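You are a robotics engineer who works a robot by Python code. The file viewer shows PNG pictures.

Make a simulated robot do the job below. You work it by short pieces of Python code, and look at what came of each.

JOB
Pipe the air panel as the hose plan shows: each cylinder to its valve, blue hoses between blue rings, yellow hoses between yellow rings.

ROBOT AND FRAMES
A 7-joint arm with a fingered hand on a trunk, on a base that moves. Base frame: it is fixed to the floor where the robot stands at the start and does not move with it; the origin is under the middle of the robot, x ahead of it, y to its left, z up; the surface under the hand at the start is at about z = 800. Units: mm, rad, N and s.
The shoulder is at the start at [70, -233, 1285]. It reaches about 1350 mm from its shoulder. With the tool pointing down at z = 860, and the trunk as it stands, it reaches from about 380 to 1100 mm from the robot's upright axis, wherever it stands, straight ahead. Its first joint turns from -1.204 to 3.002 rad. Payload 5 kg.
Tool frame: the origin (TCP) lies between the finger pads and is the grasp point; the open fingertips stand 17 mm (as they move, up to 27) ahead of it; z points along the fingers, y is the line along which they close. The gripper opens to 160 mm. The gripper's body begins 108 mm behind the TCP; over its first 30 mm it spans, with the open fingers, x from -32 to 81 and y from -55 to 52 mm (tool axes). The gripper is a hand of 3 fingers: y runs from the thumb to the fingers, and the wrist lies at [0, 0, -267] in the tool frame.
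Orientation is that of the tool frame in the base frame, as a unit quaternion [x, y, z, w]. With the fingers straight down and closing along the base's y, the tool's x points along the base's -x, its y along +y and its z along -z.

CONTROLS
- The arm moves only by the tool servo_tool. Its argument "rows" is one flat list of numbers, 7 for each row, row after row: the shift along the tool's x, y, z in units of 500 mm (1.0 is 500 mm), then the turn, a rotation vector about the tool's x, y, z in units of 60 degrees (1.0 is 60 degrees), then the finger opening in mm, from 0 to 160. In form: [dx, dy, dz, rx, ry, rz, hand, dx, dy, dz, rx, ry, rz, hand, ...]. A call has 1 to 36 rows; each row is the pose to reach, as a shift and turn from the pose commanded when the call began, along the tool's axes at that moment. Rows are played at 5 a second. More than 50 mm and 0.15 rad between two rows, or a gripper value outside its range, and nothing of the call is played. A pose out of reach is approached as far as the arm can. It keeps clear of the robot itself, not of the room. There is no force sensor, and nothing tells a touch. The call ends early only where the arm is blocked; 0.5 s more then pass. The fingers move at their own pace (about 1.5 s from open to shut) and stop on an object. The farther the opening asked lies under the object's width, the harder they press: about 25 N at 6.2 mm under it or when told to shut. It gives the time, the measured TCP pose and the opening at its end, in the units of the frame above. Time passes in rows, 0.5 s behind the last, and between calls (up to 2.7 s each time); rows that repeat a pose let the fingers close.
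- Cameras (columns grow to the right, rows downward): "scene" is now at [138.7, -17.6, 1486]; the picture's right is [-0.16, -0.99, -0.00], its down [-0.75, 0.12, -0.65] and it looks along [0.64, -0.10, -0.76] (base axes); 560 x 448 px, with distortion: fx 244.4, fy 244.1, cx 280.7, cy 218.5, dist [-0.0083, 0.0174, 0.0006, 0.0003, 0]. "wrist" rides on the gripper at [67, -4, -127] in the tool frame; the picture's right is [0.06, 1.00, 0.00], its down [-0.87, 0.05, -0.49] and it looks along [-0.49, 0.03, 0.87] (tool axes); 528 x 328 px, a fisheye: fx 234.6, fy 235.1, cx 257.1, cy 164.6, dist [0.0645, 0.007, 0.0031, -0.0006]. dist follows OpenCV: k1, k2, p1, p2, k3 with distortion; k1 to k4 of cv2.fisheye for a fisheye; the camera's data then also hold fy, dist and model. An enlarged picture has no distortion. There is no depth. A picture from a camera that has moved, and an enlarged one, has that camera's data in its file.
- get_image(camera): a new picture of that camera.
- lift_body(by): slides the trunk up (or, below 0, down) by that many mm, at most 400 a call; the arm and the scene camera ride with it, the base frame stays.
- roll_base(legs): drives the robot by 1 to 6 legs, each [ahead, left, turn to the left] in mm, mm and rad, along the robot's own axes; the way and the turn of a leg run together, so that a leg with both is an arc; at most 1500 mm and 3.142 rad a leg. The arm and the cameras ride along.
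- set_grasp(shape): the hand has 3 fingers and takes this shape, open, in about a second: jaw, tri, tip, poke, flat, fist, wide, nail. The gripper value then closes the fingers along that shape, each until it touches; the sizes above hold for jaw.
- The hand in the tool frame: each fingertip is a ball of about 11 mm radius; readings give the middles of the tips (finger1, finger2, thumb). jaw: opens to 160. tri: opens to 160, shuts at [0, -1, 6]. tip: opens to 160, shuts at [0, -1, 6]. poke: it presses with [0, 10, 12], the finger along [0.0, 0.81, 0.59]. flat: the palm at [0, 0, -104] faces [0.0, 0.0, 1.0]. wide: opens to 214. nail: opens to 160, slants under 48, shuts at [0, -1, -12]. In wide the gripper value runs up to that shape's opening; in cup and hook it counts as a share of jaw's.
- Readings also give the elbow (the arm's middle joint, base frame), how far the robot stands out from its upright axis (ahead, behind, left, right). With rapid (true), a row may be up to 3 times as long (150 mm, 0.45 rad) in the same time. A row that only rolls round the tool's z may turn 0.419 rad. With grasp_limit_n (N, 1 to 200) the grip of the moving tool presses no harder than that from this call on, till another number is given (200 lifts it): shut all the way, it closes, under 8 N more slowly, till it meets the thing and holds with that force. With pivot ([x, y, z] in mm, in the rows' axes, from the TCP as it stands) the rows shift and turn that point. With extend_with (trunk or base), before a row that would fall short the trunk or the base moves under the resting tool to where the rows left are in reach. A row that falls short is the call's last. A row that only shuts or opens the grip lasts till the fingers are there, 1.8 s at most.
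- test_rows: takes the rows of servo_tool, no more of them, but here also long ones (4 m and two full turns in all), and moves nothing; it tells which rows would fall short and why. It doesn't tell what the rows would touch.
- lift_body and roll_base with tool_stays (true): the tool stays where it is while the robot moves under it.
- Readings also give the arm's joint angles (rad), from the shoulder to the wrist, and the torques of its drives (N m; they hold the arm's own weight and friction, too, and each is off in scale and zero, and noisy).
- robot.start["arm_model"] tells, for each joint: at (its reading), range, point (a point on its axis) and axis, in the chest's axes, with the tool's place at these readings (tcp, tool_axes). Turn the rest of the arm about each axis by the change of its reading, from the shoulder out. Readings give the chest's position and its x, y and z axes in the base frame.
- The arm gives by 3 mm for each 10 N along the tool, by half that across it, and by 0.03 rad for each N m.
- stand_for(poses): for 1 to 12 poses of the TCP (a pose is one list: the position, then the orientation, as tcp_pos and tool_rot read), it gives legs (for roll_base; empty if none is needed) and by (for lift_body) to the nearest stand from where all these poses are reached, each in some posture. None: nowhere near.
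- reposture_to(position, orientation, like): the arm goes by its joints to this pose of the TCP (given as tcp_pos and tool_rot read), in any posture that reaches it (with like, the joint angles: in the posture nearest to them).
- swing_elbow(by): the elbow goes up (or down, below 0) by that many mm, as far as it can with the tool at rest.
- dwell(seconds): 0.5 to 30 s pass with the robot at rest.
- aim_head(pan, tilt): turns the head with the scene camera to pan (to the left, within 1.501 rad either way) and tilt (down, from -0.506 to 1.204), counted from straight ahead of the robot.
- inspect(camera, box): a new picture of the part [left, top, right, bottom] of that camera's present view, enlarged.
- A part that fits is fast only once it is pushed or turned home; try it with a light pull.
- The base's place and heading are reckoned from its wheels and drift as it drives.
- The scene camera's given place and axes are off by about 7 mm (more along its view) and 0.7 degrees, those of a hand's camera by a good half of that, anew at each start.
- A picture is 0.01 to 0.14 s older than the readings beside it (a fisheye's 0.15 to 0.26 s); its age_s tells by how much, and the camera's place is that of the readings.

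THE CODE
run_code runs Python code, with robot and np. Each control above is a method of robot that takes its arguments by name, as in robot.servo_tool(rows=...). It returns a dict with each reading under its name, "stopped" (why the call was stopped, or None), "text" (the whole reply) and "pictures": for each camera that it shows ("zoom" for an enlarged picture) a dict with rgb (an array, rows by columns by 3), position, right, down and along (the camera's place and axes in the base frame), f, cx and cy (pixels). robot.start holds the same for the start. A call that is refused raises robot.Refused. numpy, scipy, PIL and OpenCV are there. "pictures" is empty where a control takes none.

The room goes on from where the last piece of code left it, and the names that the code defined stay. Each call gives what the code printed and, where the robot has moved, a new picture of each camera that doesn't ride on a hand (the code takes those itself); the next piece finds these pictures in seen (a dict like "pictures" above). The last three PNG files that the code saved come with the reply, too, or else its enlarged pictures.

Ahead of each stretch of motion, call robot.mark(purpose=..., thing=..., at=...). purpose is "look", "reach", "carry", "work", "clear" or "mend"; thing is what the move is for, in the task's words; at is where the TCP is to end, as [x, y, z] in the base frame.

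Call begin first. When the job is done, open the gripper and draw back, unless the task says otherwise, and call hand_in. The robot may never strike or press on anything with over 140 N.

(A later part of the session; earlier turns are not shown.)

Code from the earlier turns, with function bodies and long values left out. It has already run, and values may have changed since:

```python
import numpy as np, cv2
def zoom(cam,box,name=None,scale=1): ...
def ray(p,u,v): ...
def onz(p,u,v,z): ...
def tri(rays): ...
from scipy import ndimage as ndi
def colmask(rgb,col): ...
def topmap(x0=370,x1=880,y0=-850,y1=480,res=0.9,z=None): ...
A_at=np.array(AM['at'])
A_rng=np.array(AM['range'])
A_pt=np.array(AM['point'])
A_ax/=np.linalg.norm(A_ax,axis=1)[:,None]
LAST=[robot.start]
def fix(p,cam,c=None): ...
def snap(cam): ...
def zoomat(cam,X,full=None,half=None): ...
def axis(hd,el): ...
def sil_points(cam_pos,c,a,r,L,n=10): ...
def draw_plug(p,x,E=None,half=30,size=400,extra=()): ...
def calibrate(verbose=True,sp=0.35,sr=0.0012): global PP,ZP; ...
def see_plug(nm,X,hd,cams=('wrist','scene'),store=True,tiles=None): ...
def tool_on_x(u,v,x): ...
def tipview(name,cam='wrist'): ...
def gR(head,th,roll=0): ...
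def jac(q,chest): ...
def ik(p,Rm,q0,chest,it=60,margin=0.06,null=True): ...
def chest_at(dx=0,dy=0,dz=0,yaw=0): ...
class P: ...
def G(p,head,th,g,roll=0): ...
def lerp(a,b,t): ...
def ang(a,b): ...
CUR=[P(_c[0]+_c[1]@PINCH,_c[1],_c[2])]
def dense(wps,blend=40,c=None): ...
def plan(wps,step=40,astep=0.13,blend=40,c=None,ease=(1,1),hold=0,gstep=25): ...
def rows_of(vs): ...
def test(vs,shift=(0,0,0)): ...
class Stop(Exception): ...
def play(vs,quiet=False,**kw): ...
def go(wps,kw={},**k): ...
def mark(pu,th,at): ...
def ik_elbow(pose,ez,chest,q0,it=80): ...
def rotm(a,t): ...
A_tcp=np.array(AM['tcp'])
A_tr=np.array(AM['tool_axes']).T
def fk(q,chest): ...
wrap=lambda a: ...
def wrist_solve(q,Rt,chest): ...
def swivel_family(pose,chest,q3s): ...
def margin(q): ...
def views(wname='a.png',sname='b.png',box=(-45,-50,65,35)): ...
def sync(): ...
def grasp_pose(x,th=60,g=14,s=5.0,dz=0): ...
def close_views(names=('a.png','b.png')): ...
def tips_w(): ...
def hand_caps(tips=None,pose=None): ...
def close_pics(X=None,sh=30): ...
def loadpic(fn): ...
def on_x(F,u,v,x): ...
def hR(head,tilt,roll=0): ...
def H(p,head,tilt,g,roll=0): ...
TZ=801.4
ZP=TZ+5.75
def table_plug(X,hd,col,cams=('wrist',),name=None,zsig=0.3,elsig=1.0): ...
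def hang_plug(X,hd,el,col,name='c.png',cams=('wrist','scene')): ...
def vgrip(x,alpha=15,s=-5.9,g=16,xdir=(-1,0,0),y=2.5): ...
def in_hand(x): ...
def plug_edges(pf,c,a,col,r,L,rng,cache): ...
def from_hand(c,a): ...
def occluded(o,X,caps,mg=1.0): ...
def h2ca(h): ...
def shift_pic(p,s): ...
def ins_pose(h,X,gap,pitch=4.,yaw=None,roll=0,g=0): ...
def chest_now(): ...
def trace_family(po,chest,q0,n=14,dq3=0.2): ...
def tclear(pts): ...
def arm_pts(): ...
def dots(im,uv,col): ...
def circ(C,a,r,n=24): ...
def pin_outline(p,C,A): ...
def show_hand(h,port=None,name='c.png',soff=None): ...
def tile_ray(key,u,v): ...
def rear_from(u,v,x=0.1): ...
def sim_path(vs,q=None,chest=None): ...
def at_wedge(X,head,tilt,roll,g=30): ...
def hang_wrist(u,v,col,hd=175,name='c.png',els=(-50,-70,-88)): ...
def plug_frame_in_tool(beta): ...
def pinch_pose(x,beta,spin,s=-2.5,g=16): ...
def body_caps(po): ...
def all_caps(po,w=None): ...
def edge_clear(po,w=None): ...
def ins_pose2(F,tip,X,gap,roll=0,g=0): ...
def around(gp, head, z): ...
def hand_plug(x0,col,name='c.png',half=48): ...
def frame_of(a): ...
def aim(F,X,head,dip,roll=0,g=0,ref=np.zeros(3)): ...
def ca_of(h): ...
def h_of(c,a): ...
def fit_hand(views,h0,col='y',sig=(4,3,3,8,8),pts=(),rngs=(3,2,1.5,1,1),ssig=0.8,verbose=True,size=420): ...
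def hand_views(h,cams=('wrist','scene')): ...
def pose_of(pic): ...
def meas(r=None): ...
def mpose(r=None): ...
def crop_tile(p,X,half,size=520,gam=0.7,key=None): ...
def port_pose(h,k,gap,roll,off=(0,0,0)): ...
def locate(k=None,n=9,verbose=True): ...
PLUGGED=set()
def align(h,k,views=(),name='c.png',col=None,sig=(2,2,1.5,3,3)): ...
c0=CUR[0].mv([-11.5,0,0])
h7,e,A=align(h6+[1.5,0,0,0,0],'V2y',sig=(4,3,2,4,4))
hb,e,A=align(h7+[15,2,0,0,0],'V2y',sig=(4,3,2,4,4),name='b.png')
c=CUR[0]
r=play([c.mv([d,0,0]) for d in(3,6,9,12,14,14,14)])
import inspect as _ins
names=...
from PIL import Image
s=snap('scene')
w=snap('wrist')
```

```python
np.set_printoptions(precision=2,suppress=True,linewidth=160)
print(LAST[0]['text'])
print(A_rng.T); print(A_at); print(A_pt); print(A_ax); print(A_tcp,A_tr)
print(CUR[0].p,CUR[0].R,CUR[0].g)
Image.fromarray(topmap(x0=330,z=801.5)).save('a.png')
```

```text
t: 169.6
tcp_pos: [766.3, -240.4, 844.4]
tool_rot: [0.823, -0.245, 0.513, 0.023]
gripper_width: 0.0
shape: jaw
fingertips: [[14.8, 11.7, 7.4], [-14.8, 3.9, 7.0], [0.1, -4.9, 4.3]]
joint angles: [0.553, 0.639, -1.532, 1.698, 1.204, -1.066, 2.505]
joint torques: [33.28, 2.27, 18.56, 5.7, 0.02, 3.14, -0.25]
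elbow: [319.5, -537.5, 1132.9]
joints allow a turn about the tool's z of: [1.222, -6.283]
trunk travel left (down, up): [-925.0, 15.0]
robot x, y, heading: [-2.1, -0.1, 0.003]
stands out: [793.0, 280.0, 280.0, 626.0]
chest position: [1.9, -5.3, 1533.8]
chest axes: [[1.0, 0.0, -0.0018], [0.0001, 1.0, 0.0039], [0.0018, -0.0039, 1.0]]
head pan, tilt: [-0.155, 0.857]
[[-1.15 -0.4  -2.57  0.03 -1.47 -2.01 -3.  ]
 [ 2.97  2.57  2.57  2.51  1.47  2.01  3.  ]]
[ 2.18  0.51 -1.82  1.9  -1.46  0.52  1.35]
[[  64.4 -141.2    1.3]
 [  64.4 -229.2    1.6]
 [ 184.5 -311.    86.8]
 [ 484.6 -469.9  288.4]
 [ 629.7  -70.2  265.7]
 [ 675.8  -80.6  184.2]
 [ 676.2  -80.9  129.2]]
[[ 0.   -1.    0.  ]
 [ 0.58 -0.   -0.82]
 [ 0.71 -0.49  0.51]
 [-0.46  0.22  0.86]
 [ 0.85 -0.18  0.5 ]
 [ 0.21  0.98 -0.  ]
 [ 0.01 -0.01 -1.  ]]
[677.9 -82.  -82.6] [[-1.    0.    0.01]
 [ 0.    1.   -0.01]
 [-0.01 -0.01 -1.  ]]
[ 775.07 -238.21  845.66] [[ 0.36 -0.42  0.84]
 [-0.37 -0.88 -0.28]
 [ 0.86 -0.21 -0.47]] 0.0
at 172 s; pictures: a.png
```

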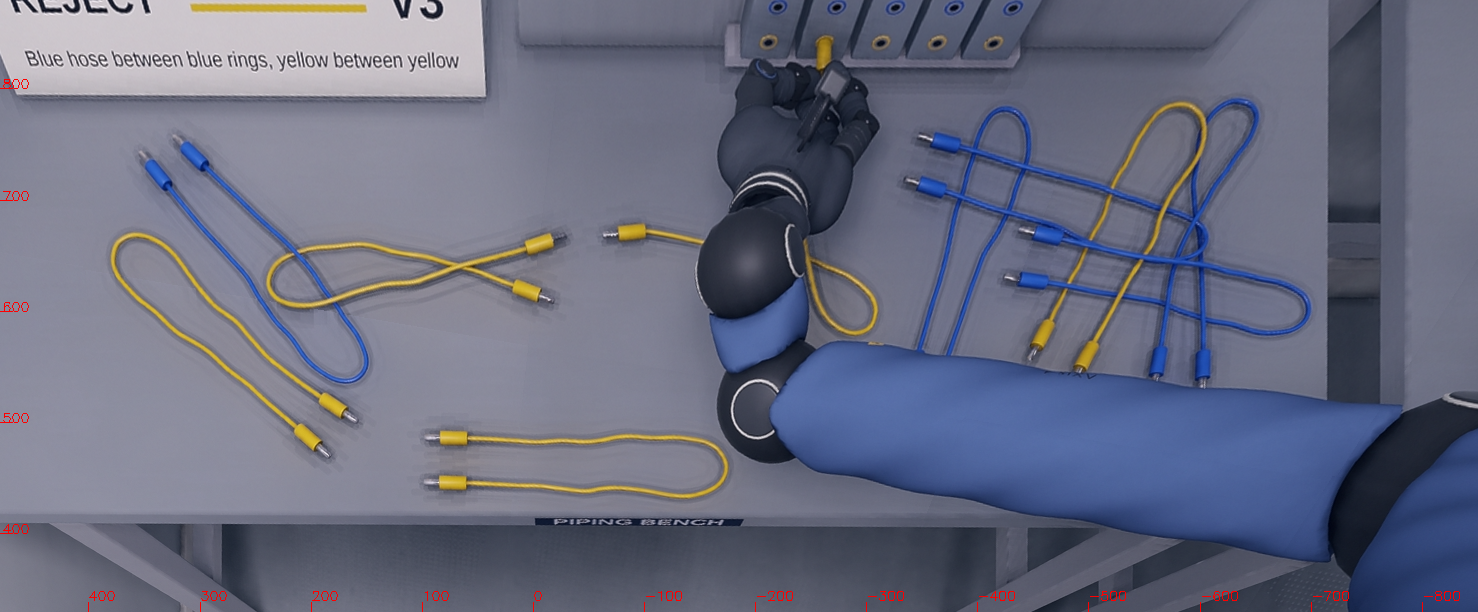

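```python
xY=table_plug([668,-88,ZP],90,'y',cams=('scene',),name='a.png')
c=CUR[0]
def report(vs,every=3):
    sp=sim_path(vs)
    for i in list(range(0,len(vs),every))+[len(vs)-1]:
        q,pts=sp[i]; print(i,vs[i].p.round(0),q,'m %.2f'%margin(q),'clr %.0f'%tclear(pts),'elb',pts[3].round(0))
    print(test(vs))
for hd in(xY[3],xY[3]-180):
    hov=H([xY[0],xY[1],TZ+70],hd,0,40)
    vs=plan([c.mv([-10,0,0],g=6),c.mv([-35,0,10],g=30),c.mv([-75,15,80],g=40),hov])
    print('heading',hd); report(vs,4)
```

```text
plug [667.56 -87.77 807.49  95.9   -0.63] [52] 0.71
heading 95.89552295758551
0 [ 761. -238.  847.] [ 0.55  0.65 -1.54  1.71  1.19 -1.06  2.52] m 0.28 clr 82 elb [ 316. -544. 1136.]
4 [ 697. -212.  921.] [ 0.65  0.72 -1.69  1.98  1.38 -1.15  2.19] m 0.08 clr 159 elb [ 332. -578. 1176.]
8 [ 690. -182.  909.] [ 0.88  0.9  -1.76  2.06  0.27 -1.11  2.84] m 0.17 clr 235 elb [ 353. -651. 1287.]
12 [ 683. -153.  897.] [ 0.74  0.87 -1.34  2.03 -0.61 -0.92  2.91] m 0.09 clr 264 elb [ 336. -641. 1255.]
16 [ 676. -124.  886.] [ 0.98  0.75 -1.48  1.91 -1.03 -0.66  2.89] m 0.12 clr 285 elb [ 431. -591. 1296.]
20 [669. -95. 874.] [ 1.24  0.55 -1.77  1.75 -1.18 -0.37  2.72] m 0.28 clr 288 elb [ 535. -499. 1368.]
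22 [668. -88. 871.] [ 1.28  0.5  -1.83  1.71 -1.21 -0.3   2.66] m 0.25 clr 286 elb [ 554. -470. 1381.]
every row is in reach
heading -84.10447704241449
0 [ 762. -238.  847.] [ 0.56  0.65 -1.54  1.71  1.18 -1.06  2.52] m 0.28 clr 82 elb [ 316. -544. 1136.]
4 [ 696. -206.  919.] [ 0.16  0.41 -0.93  1.95  1.42 -1.01  1.79] m 0.04 clr 180 elb [ 172. -431. 1018.]
8 [ 684. -158.  900.] [ 0.05 -0.38 -0.16  1.89  1.44 -0.86  1.11] m 0.03 clr 239 elb [ 130.  -22. 1017.]
12 [ 673. -110.  880.] [ 0.34 -0.66  0.29  1.72  1.7  -0.76  0.9 ] m -0.26 clr 290 elb [ 251.  100. 1121.]
15 [668. -88. 871.] [ 0.51 -0.73  0.57  1.63  1.75 -0.7   0.89] m -0.33 clr 285 elb [ 308.  124. 1174.]
would fall short: row 8, 9, 10, 11, 12, 13, 14, 15, 16 (row 8: the arm would meet the robot's body; short by 4.0 mm and 0.035 rad; another posture of the arm reaches the last pose; with extend_with the robot looks for a place from which the rows are in reach)
at 172 s; pictures: scene, a.png
```

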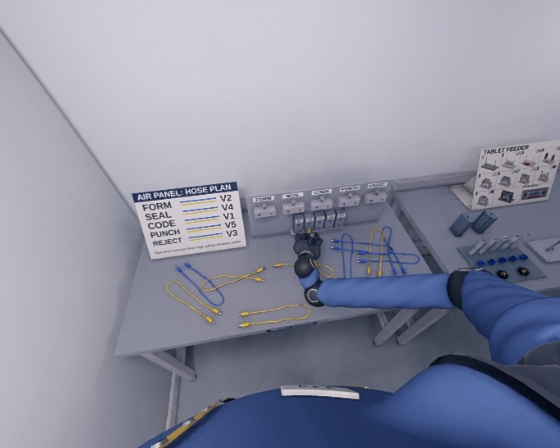

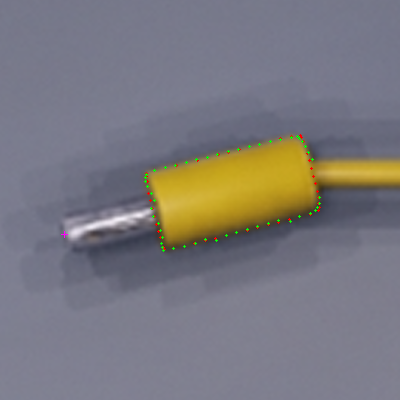

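```python
c=CUR[0]; hov=H([xY[0],xY[1],TZ+60],xY[3],0,40)
vs=plan([c.mv([-10,0,0],g=6),c.mv([-35,0,10],g=30),c.mv([-75,15,80],g=40),hov],astep=0.14)
mark('reach','free plug of the yellow FORM hose',hov)
play(vs)
LAST[0]=robot.set_grasp(shape='nail'); CUR[0].g=160
xw=table_plug(xY[:3],xY[3],'y',name='c.png')
views()
```

```text
t 176.9 n 22 pinch [667.5  -87.86 860.91] err [-0.05 -0.09 -0.49] [-0.01 -0.   -0.11] w 39.5 q [ 1.09  0.52 -1.55  1.7  -1.39 -0.44  2.61] elb [ 518. -480. 1303.] 
Traceback (most recent call last):
  File "code92", line 6, in <module>
    xw=table_plug(xY[:3],xY[3],'y',name='c.png')
  File "code34", line 6, in table_plug
    b=plug_blob(pics[0],np.array(X,float),col,11.5); X1=onz(pics[0],*b[0],X[2])
                                                                     ~^^^
TypeError: 'NoneType' object is not subscriptable
at 178 s; pictures: scene, 1011_zoom.png
```

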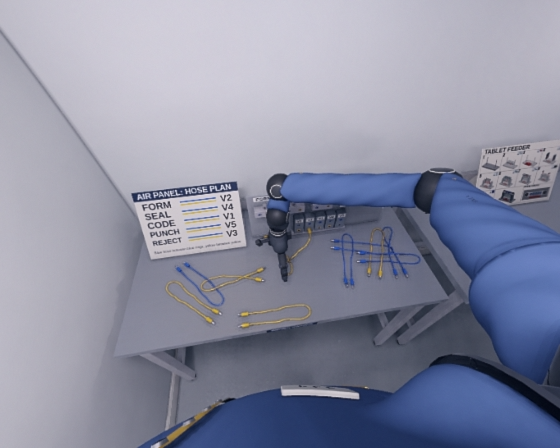

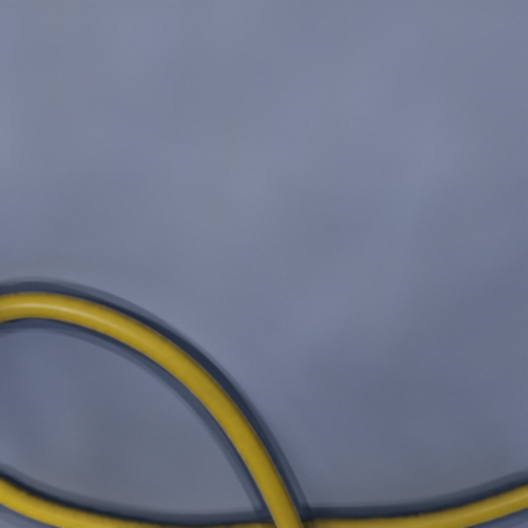

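```python
Wf=snap('wrist'); Image.fromarray(Wf['rgb']).resize((1056,656),Image.BICUBIC).save('a.png')
Image.fromarray(topmap(x0=330,z=801.5)).save('b.png')
```

```text
at 178 s; pictures: a.png, b.png
```

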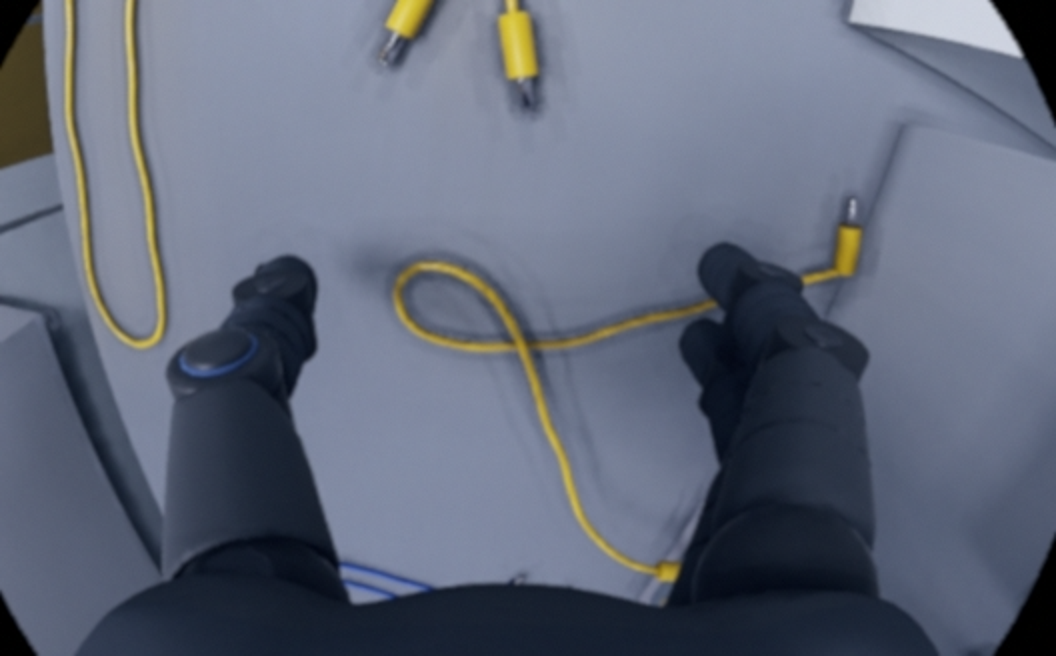

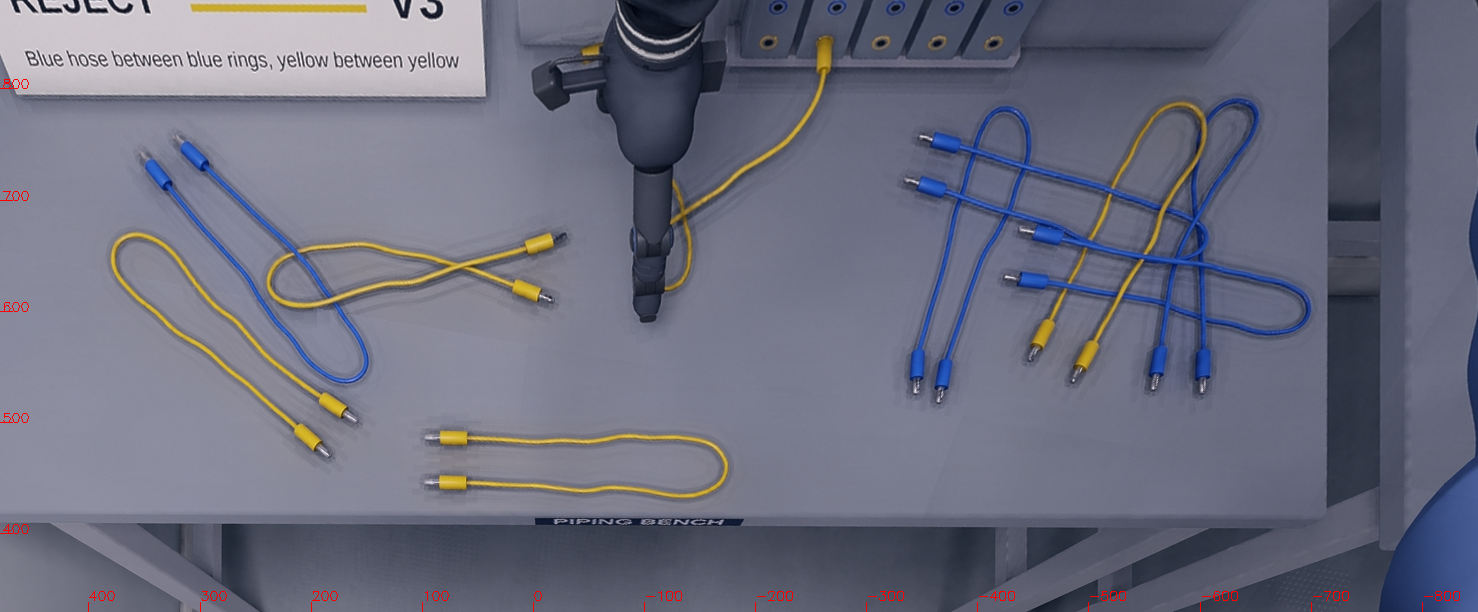

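```python
zs=fix(zoomat('scene',[740,-190,820],half=30),'scene'); zw=fix(zoomat('wrist',[730,-190,820],half=60) or zoom('wrist',[240,160,380,310]),'wrist')
Image.fromarray(zs['rgb']).resize((1120,896),Image.BICUBIC).save('a.png'); Image.fromarray(zw['rgb']).save('b.png')
zp=zoomat('wrist',[830,-60,808],half=36); Image.fromarray(zp['rgb']).resize((800,800),Image.BICUBIC).save('c.png')
print(zs['rgb'].shape,zw['rgb'].shape)
```

```text
(445, 560, 3) (528, 528, 3)
at 178 s; pictures: a.png, b.png, c.png
```

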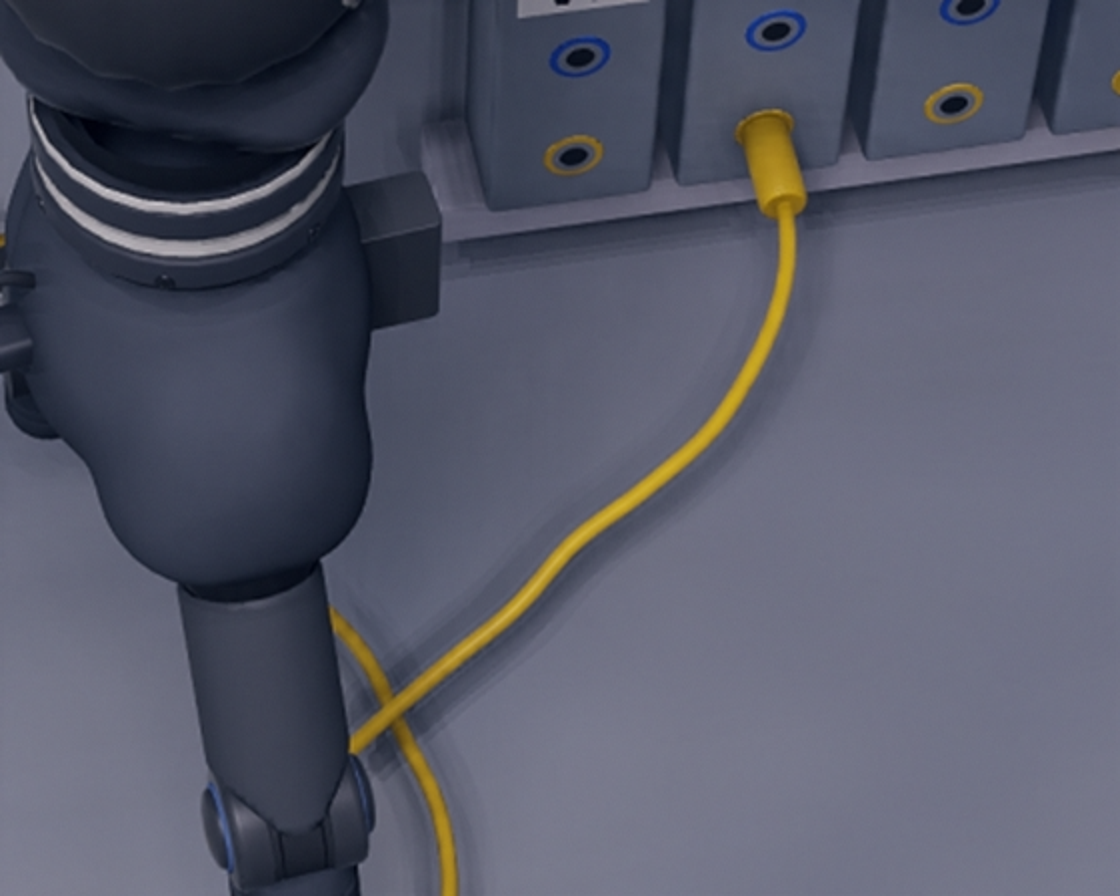

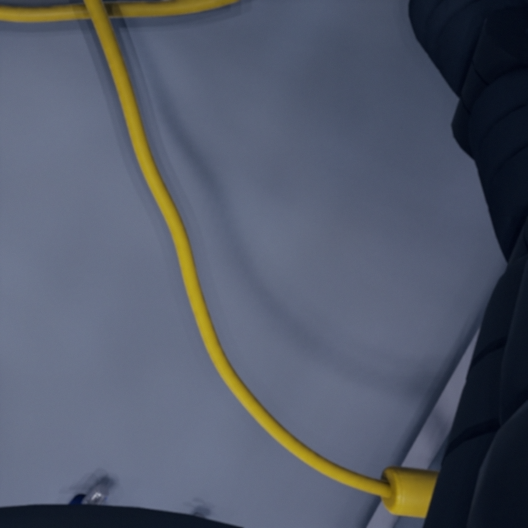

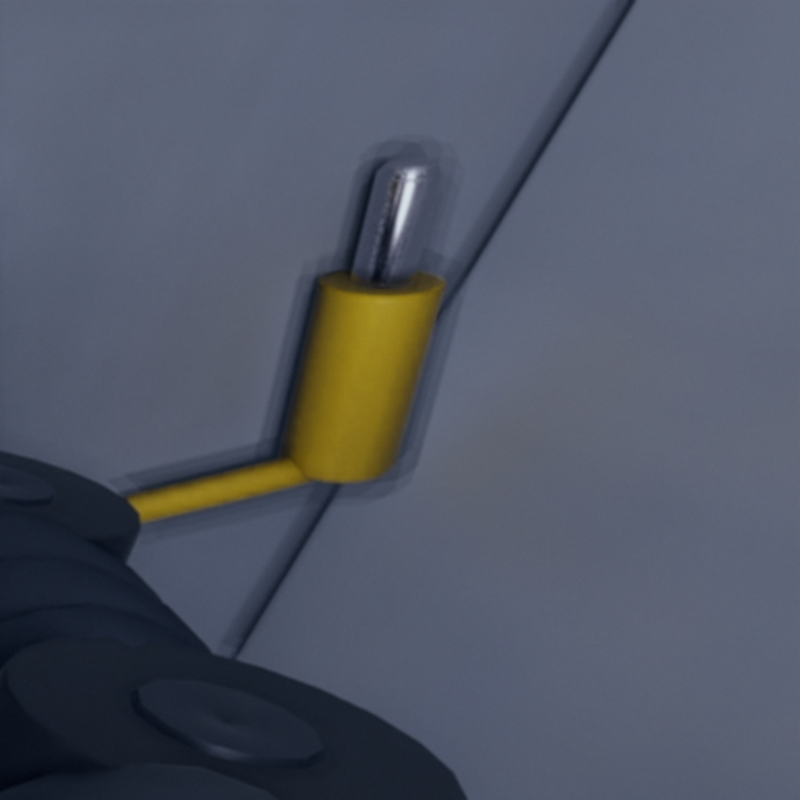

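```python
from scipy.sparse import coo_matrix
from scipy.sparse.csgraph import dijkstra
def trace(p,col,a,b,n=60):
    m=ndi.gaussian_filter(colmask(p['rgb'],col),1.5); lo=np.median(m); hi=np.percentile(m,99.7); c=1/(np.clip((m-lo)/(hi-lo),0.03,2)**3)
    Hh,W=m.shape; idx=np.arange(Hh*W).reshape(Hh,W); I=[];J=[];Vv=[]
    for dy,dx in((0,1),(1,0),(1,1),(1,-1)):
        s=idx[:Hh-dy,max(0,-dx):W-max(0,dx)].ravel(); t=s+dy*W+dx; I.append(s);J.append(t);Vv.append((c.ravel()[s]+c.ravel()[t])*np.hypot(dx,dy))
    g=coo_matrix((np.concatenate(Vv),(np.concatenate(I),np.concatenate(J))),shape=(Hh*W,)*2).tocsr()
    s0=idx[int(a[1]),int(a[0])]; d,pr=dijkstra(g,directed=False,indices=s0,return_predecessors=True); k=idx[int(b[1]),int(b[0])]; L=[]
    while k>=0: L.append((k%W,k//W)); k=pr[k]
    L=ndi.gaussian_filter1d(np.array(L[::-1],float),4,axis=0,mode='nearest'); return L[np.linspace(0,len(L)-1,n).astype(int)]
def hose3(p1,L1,p2,L2):
    out=[]; R2=[ray(p2,*q) for q in L2]
    for q in L1:
        r1=ray(p1,*q); T_=[tri([r1,r2]) for r2 in R2]; i=int(np.argmin([t[1][0] for t in T_])); out.append([*T_[i][0],T_[i][1][0]])
    return np.array(out)
L1=trace(zs,'y',(393,105),(185,368),14); L2=trace(zw,'y',(390,490),(92,3),300)
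print(hose3(zs,L1,zw,L2))
Wf=fix(snap('wrist'),'wrist')
for u,v in[(850,250),(840,272),(720,300),(600,335),(450,345),(398,300),(440,265),(500,305),(525,345)]: print((u,v),onz(Wf,u/2,v/2,804))
```

```text
[[ 779.09 -248.96  848.72    0.06]
 [ 768.24 -246.31  847.99    0.12]
 [ 757.03 -241.94  846.13    0.12]
 [ 746.79 -235.72  843.49    0.04]
 [ 737.1  -227.9   840.67    0.01]
 [ 727.96 -218.21  837.77    0.02]
 [ 720.44 -206.04  834.91    0.1 ]
 [ 714.54 -194.71  832.46    0.04]
 [ 709.08 -183.1   828.86    0.09]
 [ 702.03 -171.74  824.04    0.05]
 [ 694.85 -159.92  819.49    0.03]
 [ 689.36 -148.43  816.28    0.01]
 [ 682.58 -136.67  814.46    0.08]
 [ 676.97 -128.07  810.36    0.88]]
(850, 250) [832.44 -54.15 804.  ]
(840, 272) [831.99 -66.44 804.  ]
(720, 300) [769.86 -93.9  804.  ]
(600, 335) [ 715.89 -122.3   804.  ]
(450, 345) [ 645.4 -139.5  804. ]
(398, 300) [ 618.89 -119.19  804.  ]
(440, 265) [636.9  -98.91 804.  ]
(500, 305) [ 666.17 -114.28  804.  ]
(525, 345) [ 681.23 -133.59  804.  ]
at 178 s; pictures: none, as the robot has not moved
```

```python
cage=H([712,-189,806],118,0,0)
W=[H([690,-140,862],106,0,60),H([712,-189,850],118,0,44),cage.mv([0,0,0],g=40),cage]
W2=[H([660,-195,890],135,0,0),H([490,-235,925],165,5,0),H([380,-245,880],172,10,0),H([380,-245,820],172,15,0)]
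for zc,spin in[(685,-15),(685,30),(685,-50),(750,-15)]:
    x=np.array([381,-245,zc,175,-88.]); gp=pinch_pose(x,35,spin,s=-5,g=17)
    vs=plan(W+W2+[gp.mv([-38,0,80],g=44),gp],blend=20)
    sp=sim_path(vs); q,pts=sp[-1]
    print(zc,spin,'q',q,'clr',tclear(pts).round(0),'edge',edge_clear(gp).round(1),'wrist',(gp.p-267*gp.R[:,2]).round(0),'j5',pts[4].round(0),'elb',pts[3].round(0),test(vs))
```

```text
685 -15 q [-0.39  0.85 -0.75  2.02  0.22 -0.71 -0.39] clr 158.0 edge 15.3 wrist [ 244. -288.  922.] j5 [ 178. -346.  955.] elb [ -52. -639. 1161.] every row is in reach
685 30 q [ 0.75  0.68 -2.02  1.98 -1.   -1.51  2.3 ] clr 138.0 edge -10.3 wrist [ 257. -173.  922.] j5 [ 331. -192.  977.] elb [ 373. -560. 1187.] every row is in reach
685 -50 q [-0.32  0.94 -0.64  1.96 -0.34 -0.41 -0.52] clr 118.0 edge 27.5 wrist [ 295. -363.  920.] j5 [ 262. -434.  973.] elb [ -10. -676. 1194.] every row is in reach
750 -15 q [-0.46  0.88 -0.65  2.16  0.17 -0.8  -0.39] clr 201.0 edge 0.2 wrist [ 244. -288.  987.] j5 [ 178. -349. 1012.] elb [ -70. -651. 1182.] every row is in reach
at 178 s; pictures: scene
```

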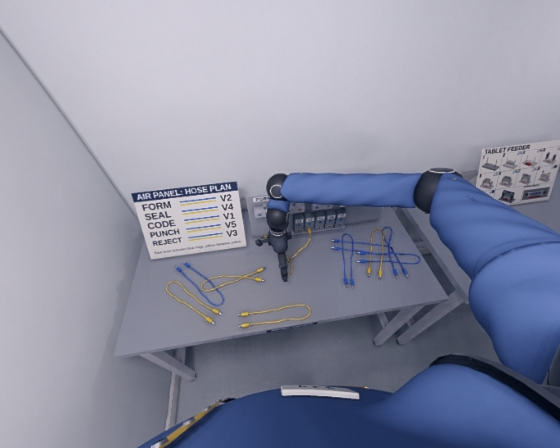

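```python
cage=H([715,-196,806.5],117,0,0)
mark('mend','yellow FORM hose',cage)
vs=plan([H([700,-165,872],110,0,70),H([715,-196,855],117,0,46),cage.mv([0,0,0],g=42)],blend=20,gstep=30)
play(vs+[cage,cage],grasp_limit_n=18)
views()
```

```text
t 184.8 n 9 pinch [ 713.06 -198.77  813.47] err [-1.94 -2.77  6.97] [-1.35  2.63 -0.17] w 69.3 q [ 1.21  0.59 -1.78  1.54 -1.19 -0.27  2.04] elb [ 520. -517. 1354.]
at 185 s; pictures: scene, a.png, b.png
```

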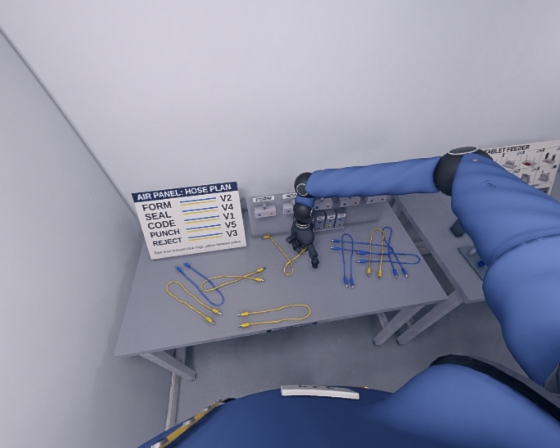

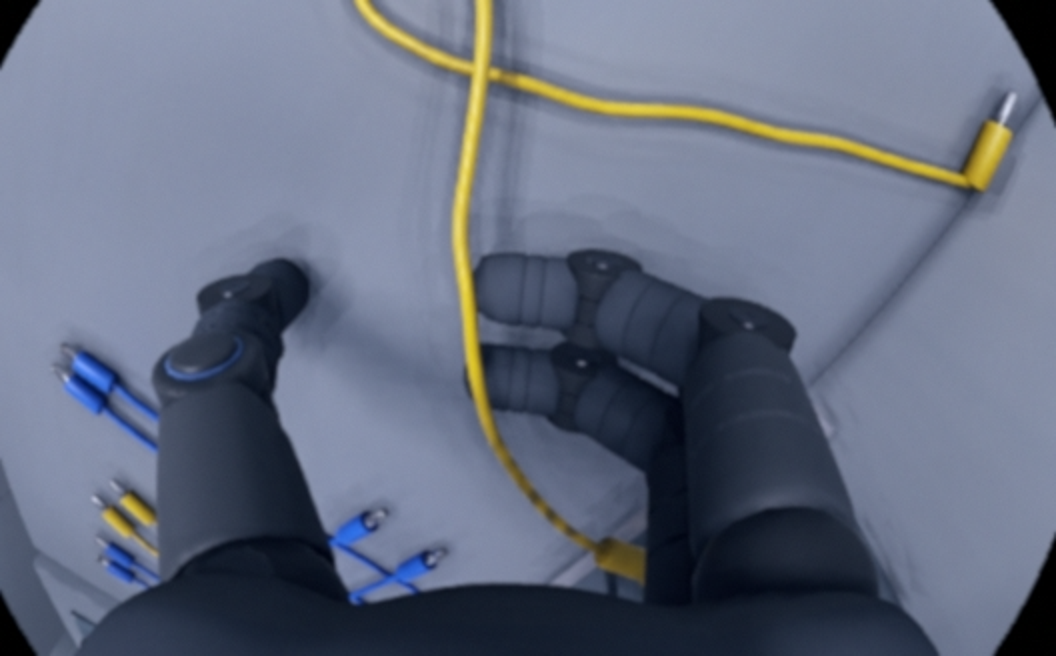

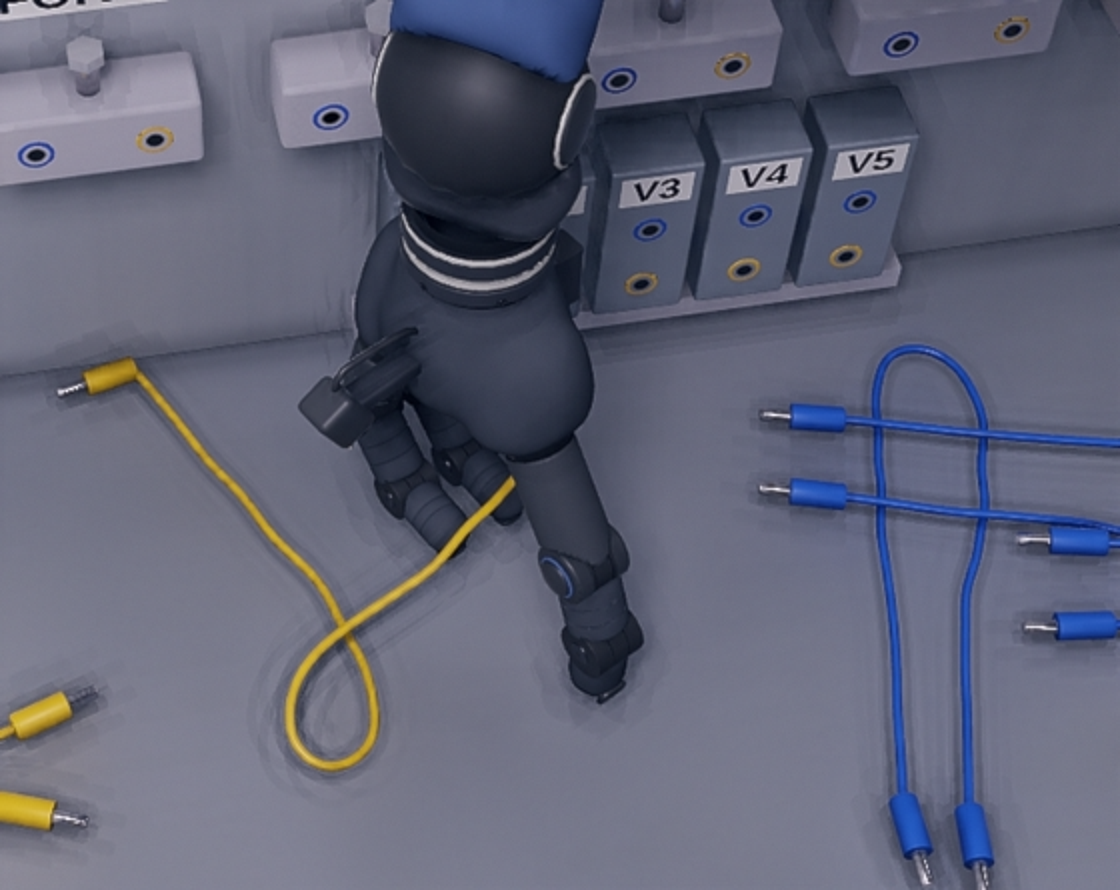

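```python
mark('mend','yellow FORM hose',cage)
up=cage.mv([0,0,27],g=32)
play([cage.mv([0,0,14],g=32),up,up,up,up])
print(LAST[0]['fingertips'])
play([cage.mv([0,0,16],g=32),cage.mv([0,0,6],g=32),cage.mv([0,0,0],g=32),cage,cage])
print(LAST[0]['fingertips'])
views()
```

```text
t 187.0 n 5 pinch [ 714.   -196.44  833.48] err [-1.   -0.44 -0.02] [ 0.09  0.06 -0.26] w 83.7 q [ 1.23  0.63 -1.78  1.61 -1.16 -0.3   2.06] elb [ 517. -533. 1366.] 
[[14.8, 26.2, -11.6], [-14.5, 26.0, -12.3], [-0.3, -73.0, 4.6]]
t 193.1 n 5 pinch [ 714.01 -196.8   816.41] err [-0.99 -0.8   9.91] [-1.28  2.63 -0.5 ] w 84.3 q [ 1.21  0.59 -1.78  1.54 -1.19 -0.27  2.04] elb [ 526. -517. 1359.] 
[[15.0, 17.9, -14.9], [-14.9, 16.9, -15.1], [0.1, -67.1, 5.7]]
at 194 s; pictures: scene, a.png, b.png
```

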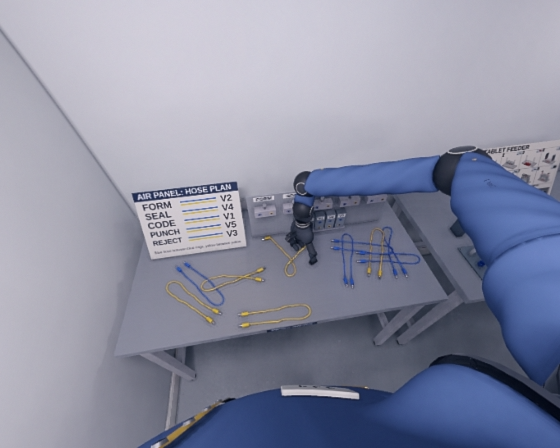

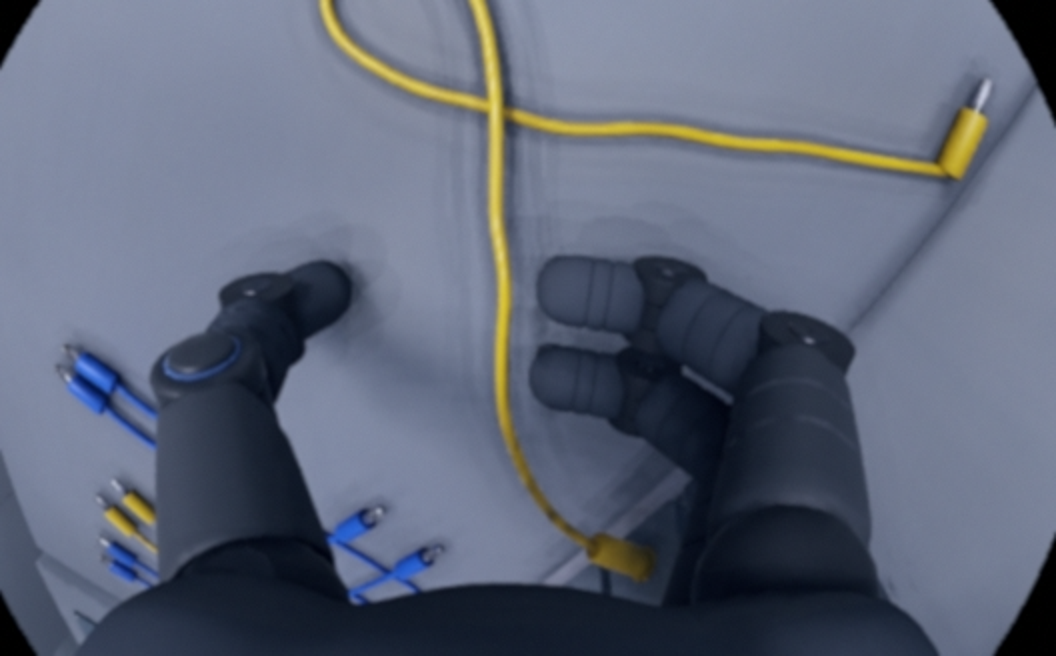

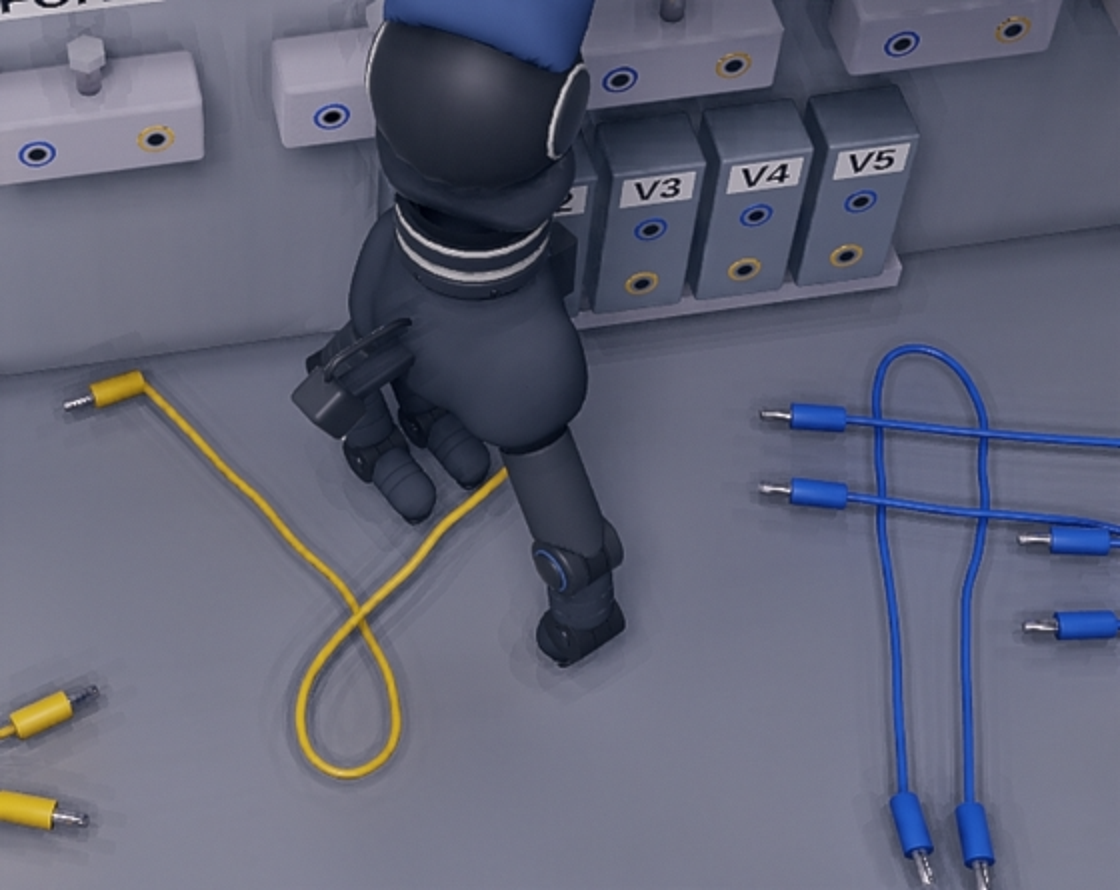

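```python
up=H([695,-203,852],117,0,60)
mark('mend','yellow FORM hose',up)
CUR[0].g=40
go([H([714,-196,835],117,0,50),up],blend=10)
LAST[0]=robot.set_grasp(shape='jaw'); CUR[0].g=160
zs=fix(zoomat('scene',[740,-190,820],half=30),'scene')
pre=H([715,-196,846],117,0,34)
play(plan([pre],gstep=22)+[pre])
print(LAST[0]['fingertips'])
views()
```

```text
t 195.1 n 4 pinch [ 695.09 -203.26  850.83] err [ 0.09 -0.26 -1.17] [ 0.02  0.08 -0.21] w 81.5 q [ 1.24  0.66 -1.78  1.68 -1.19 -0.31  2.09] elb [ 510. -547. 1375.] 
t 198.4 n 9 pinch [ 715.61 -197.26  846.32] err [ 0.61 -1.26  0.32] [ 0.   -0.03 -0.15] w 40.6 q [ 1.23  0.63 -1.77  1.63 -1.18 -0.29  2.07] elb [ 515. -537. 1372.] 
[[15.1, 28.1, 5.6], [-15.2, 28.5, 6.2], [0.6, -35.4, 5.0]]
at 198 s; pictures: scene, a.png, b.png
```

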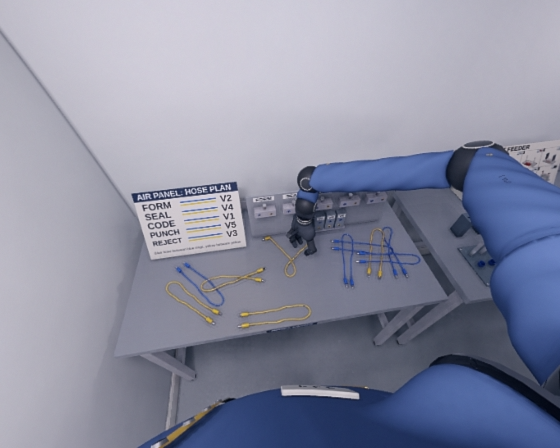

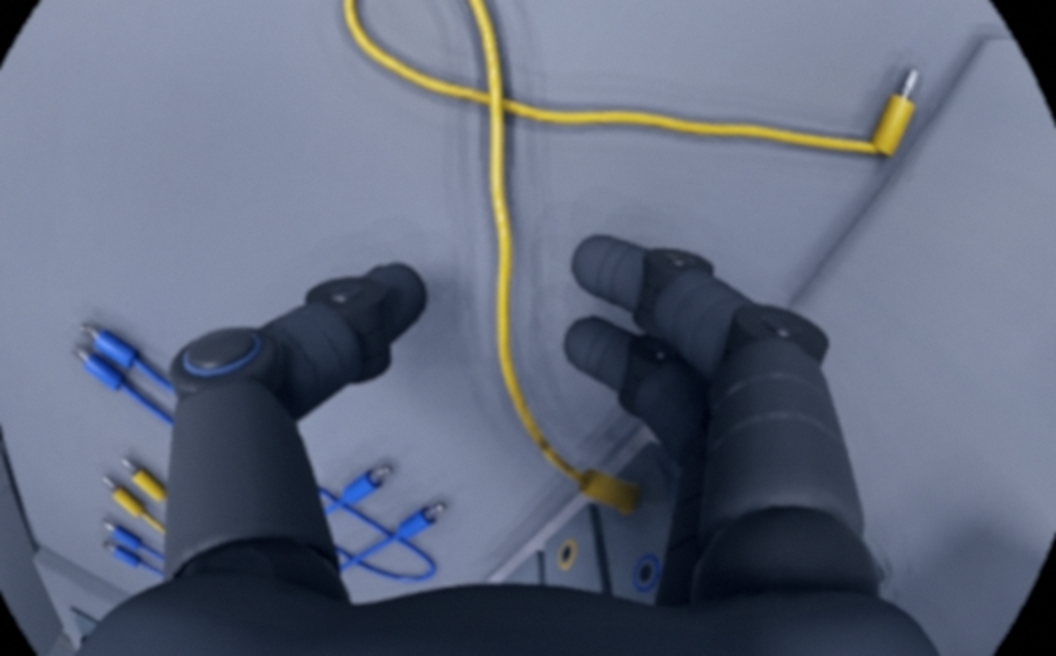

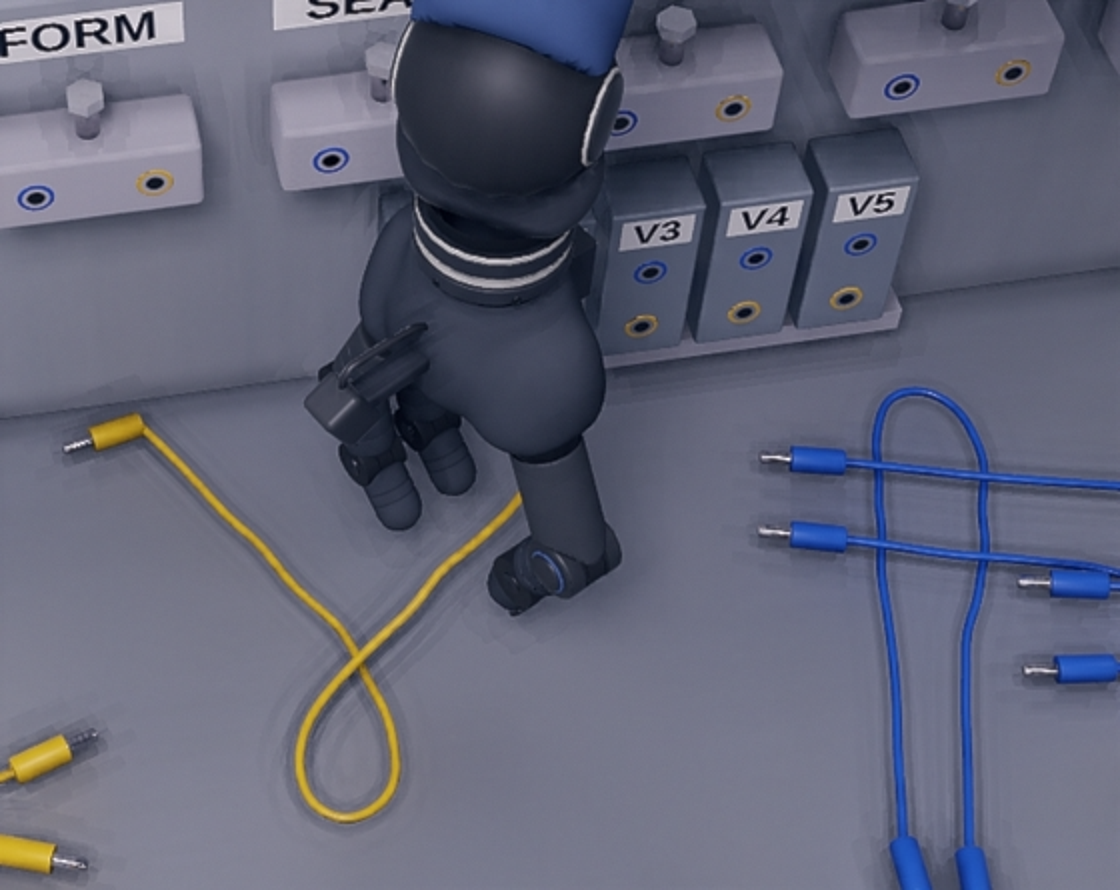

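```python
cage=H([715,-197,821.5],117,0,0)
mark('mend','yellow FORM hose',cage)
play([cage.mv([0,0,14],g=34),cage.mv([0,0,4],g=34),cage.mv([0,0,0],g=34),cage],grasp_limit_n=10)
print(LAST[0]['fingertips'])
views()
```

```text
t 201.4 n 4 pinch [ 714.82 -197.4   821.1 ] err [-0.18 -0.4  -0.4 ] [ 0.11 -0.03 -0.12] w 0.0 q [ 1.2   0.62 -1.77  1.59 -1.15 -0.31  2.04] elb [ 513. -533. 1357.] 
[[14.8, 9.7, 6.6], [-14.8, 8.5, 5.9], [0.6, -7.8, 5.6]]
at 202 s; pictures: scene, a.png, b.png
```

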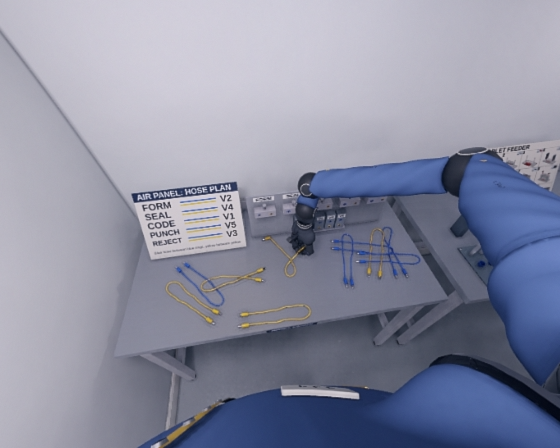

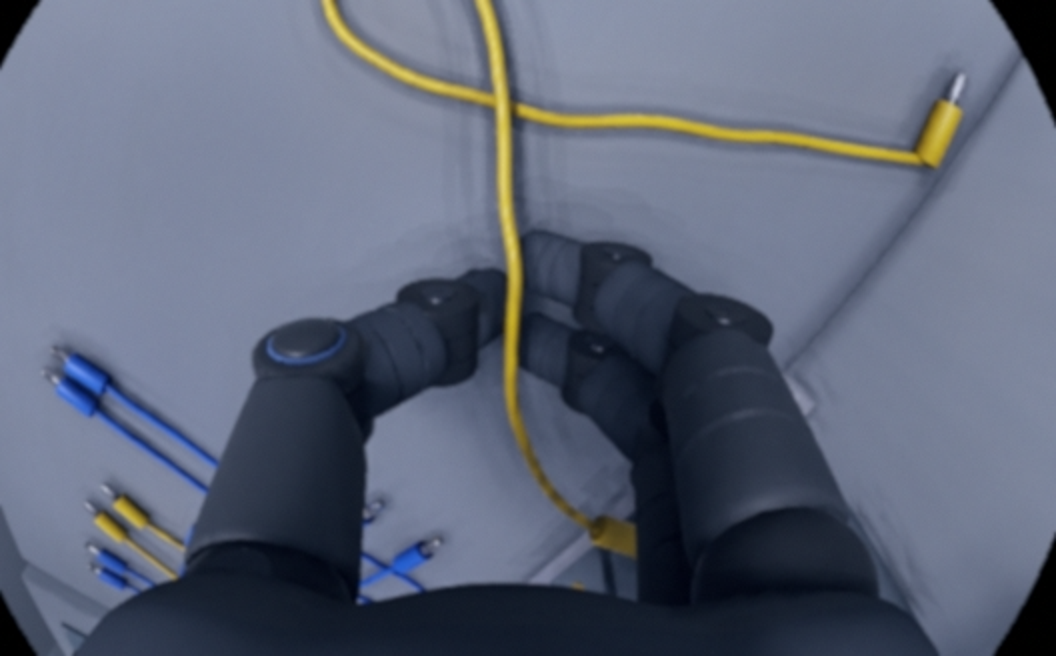

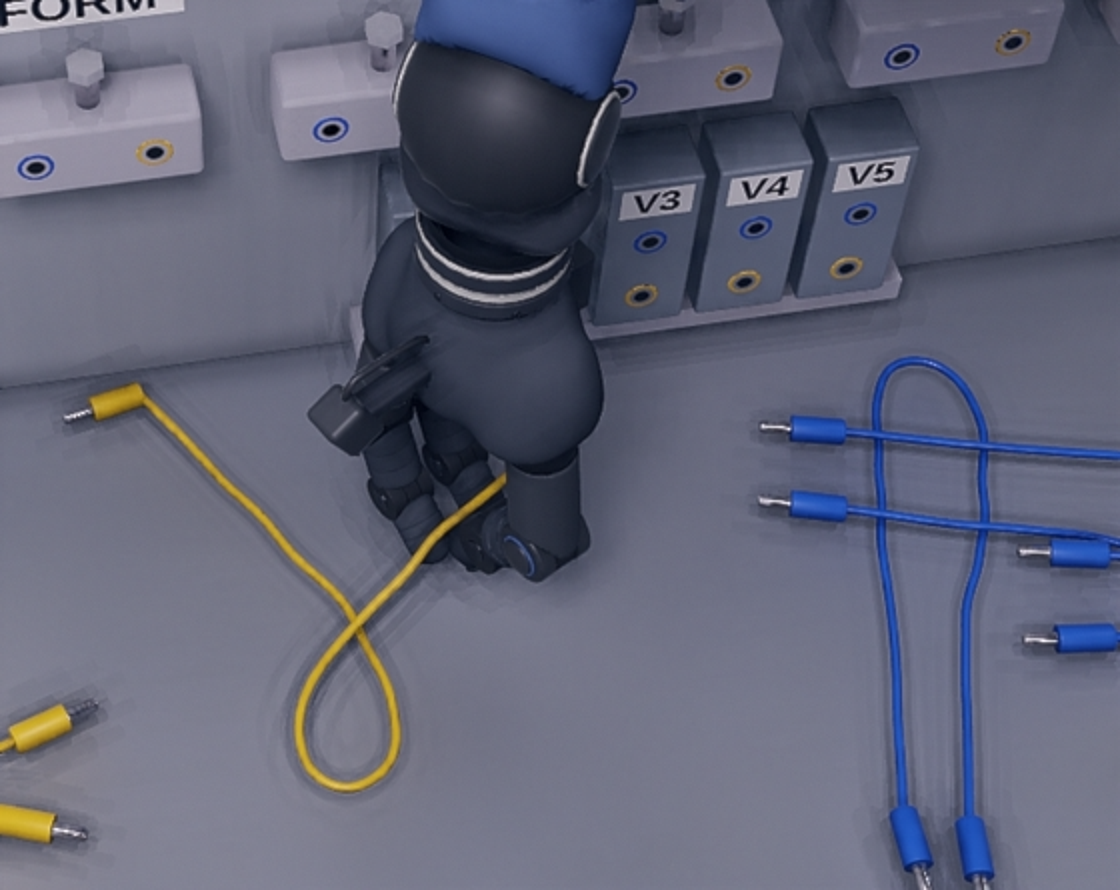

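```python
p1=H([560,-205,905],160,0,0)
mark('carry','free end of the yellow FORM hose',[380,-240,830])
go([H([672,-170,860],135,0,0),p1],step=28,blend=40)
views()
```

```text
t 203.9 n 9 pinch [ 560.44 -205.99  904.54] err [ 0.44 -0.99 -0.46] [ 0.21 -0.1  -0.21] w 0.0 q [ 1.31  0.77 -1.88  2.05 -1.21 -0.4   1.6 ] elb [ 484. -598. 1413.]
at 204 s; pictures: scene, a.png, b.png
```

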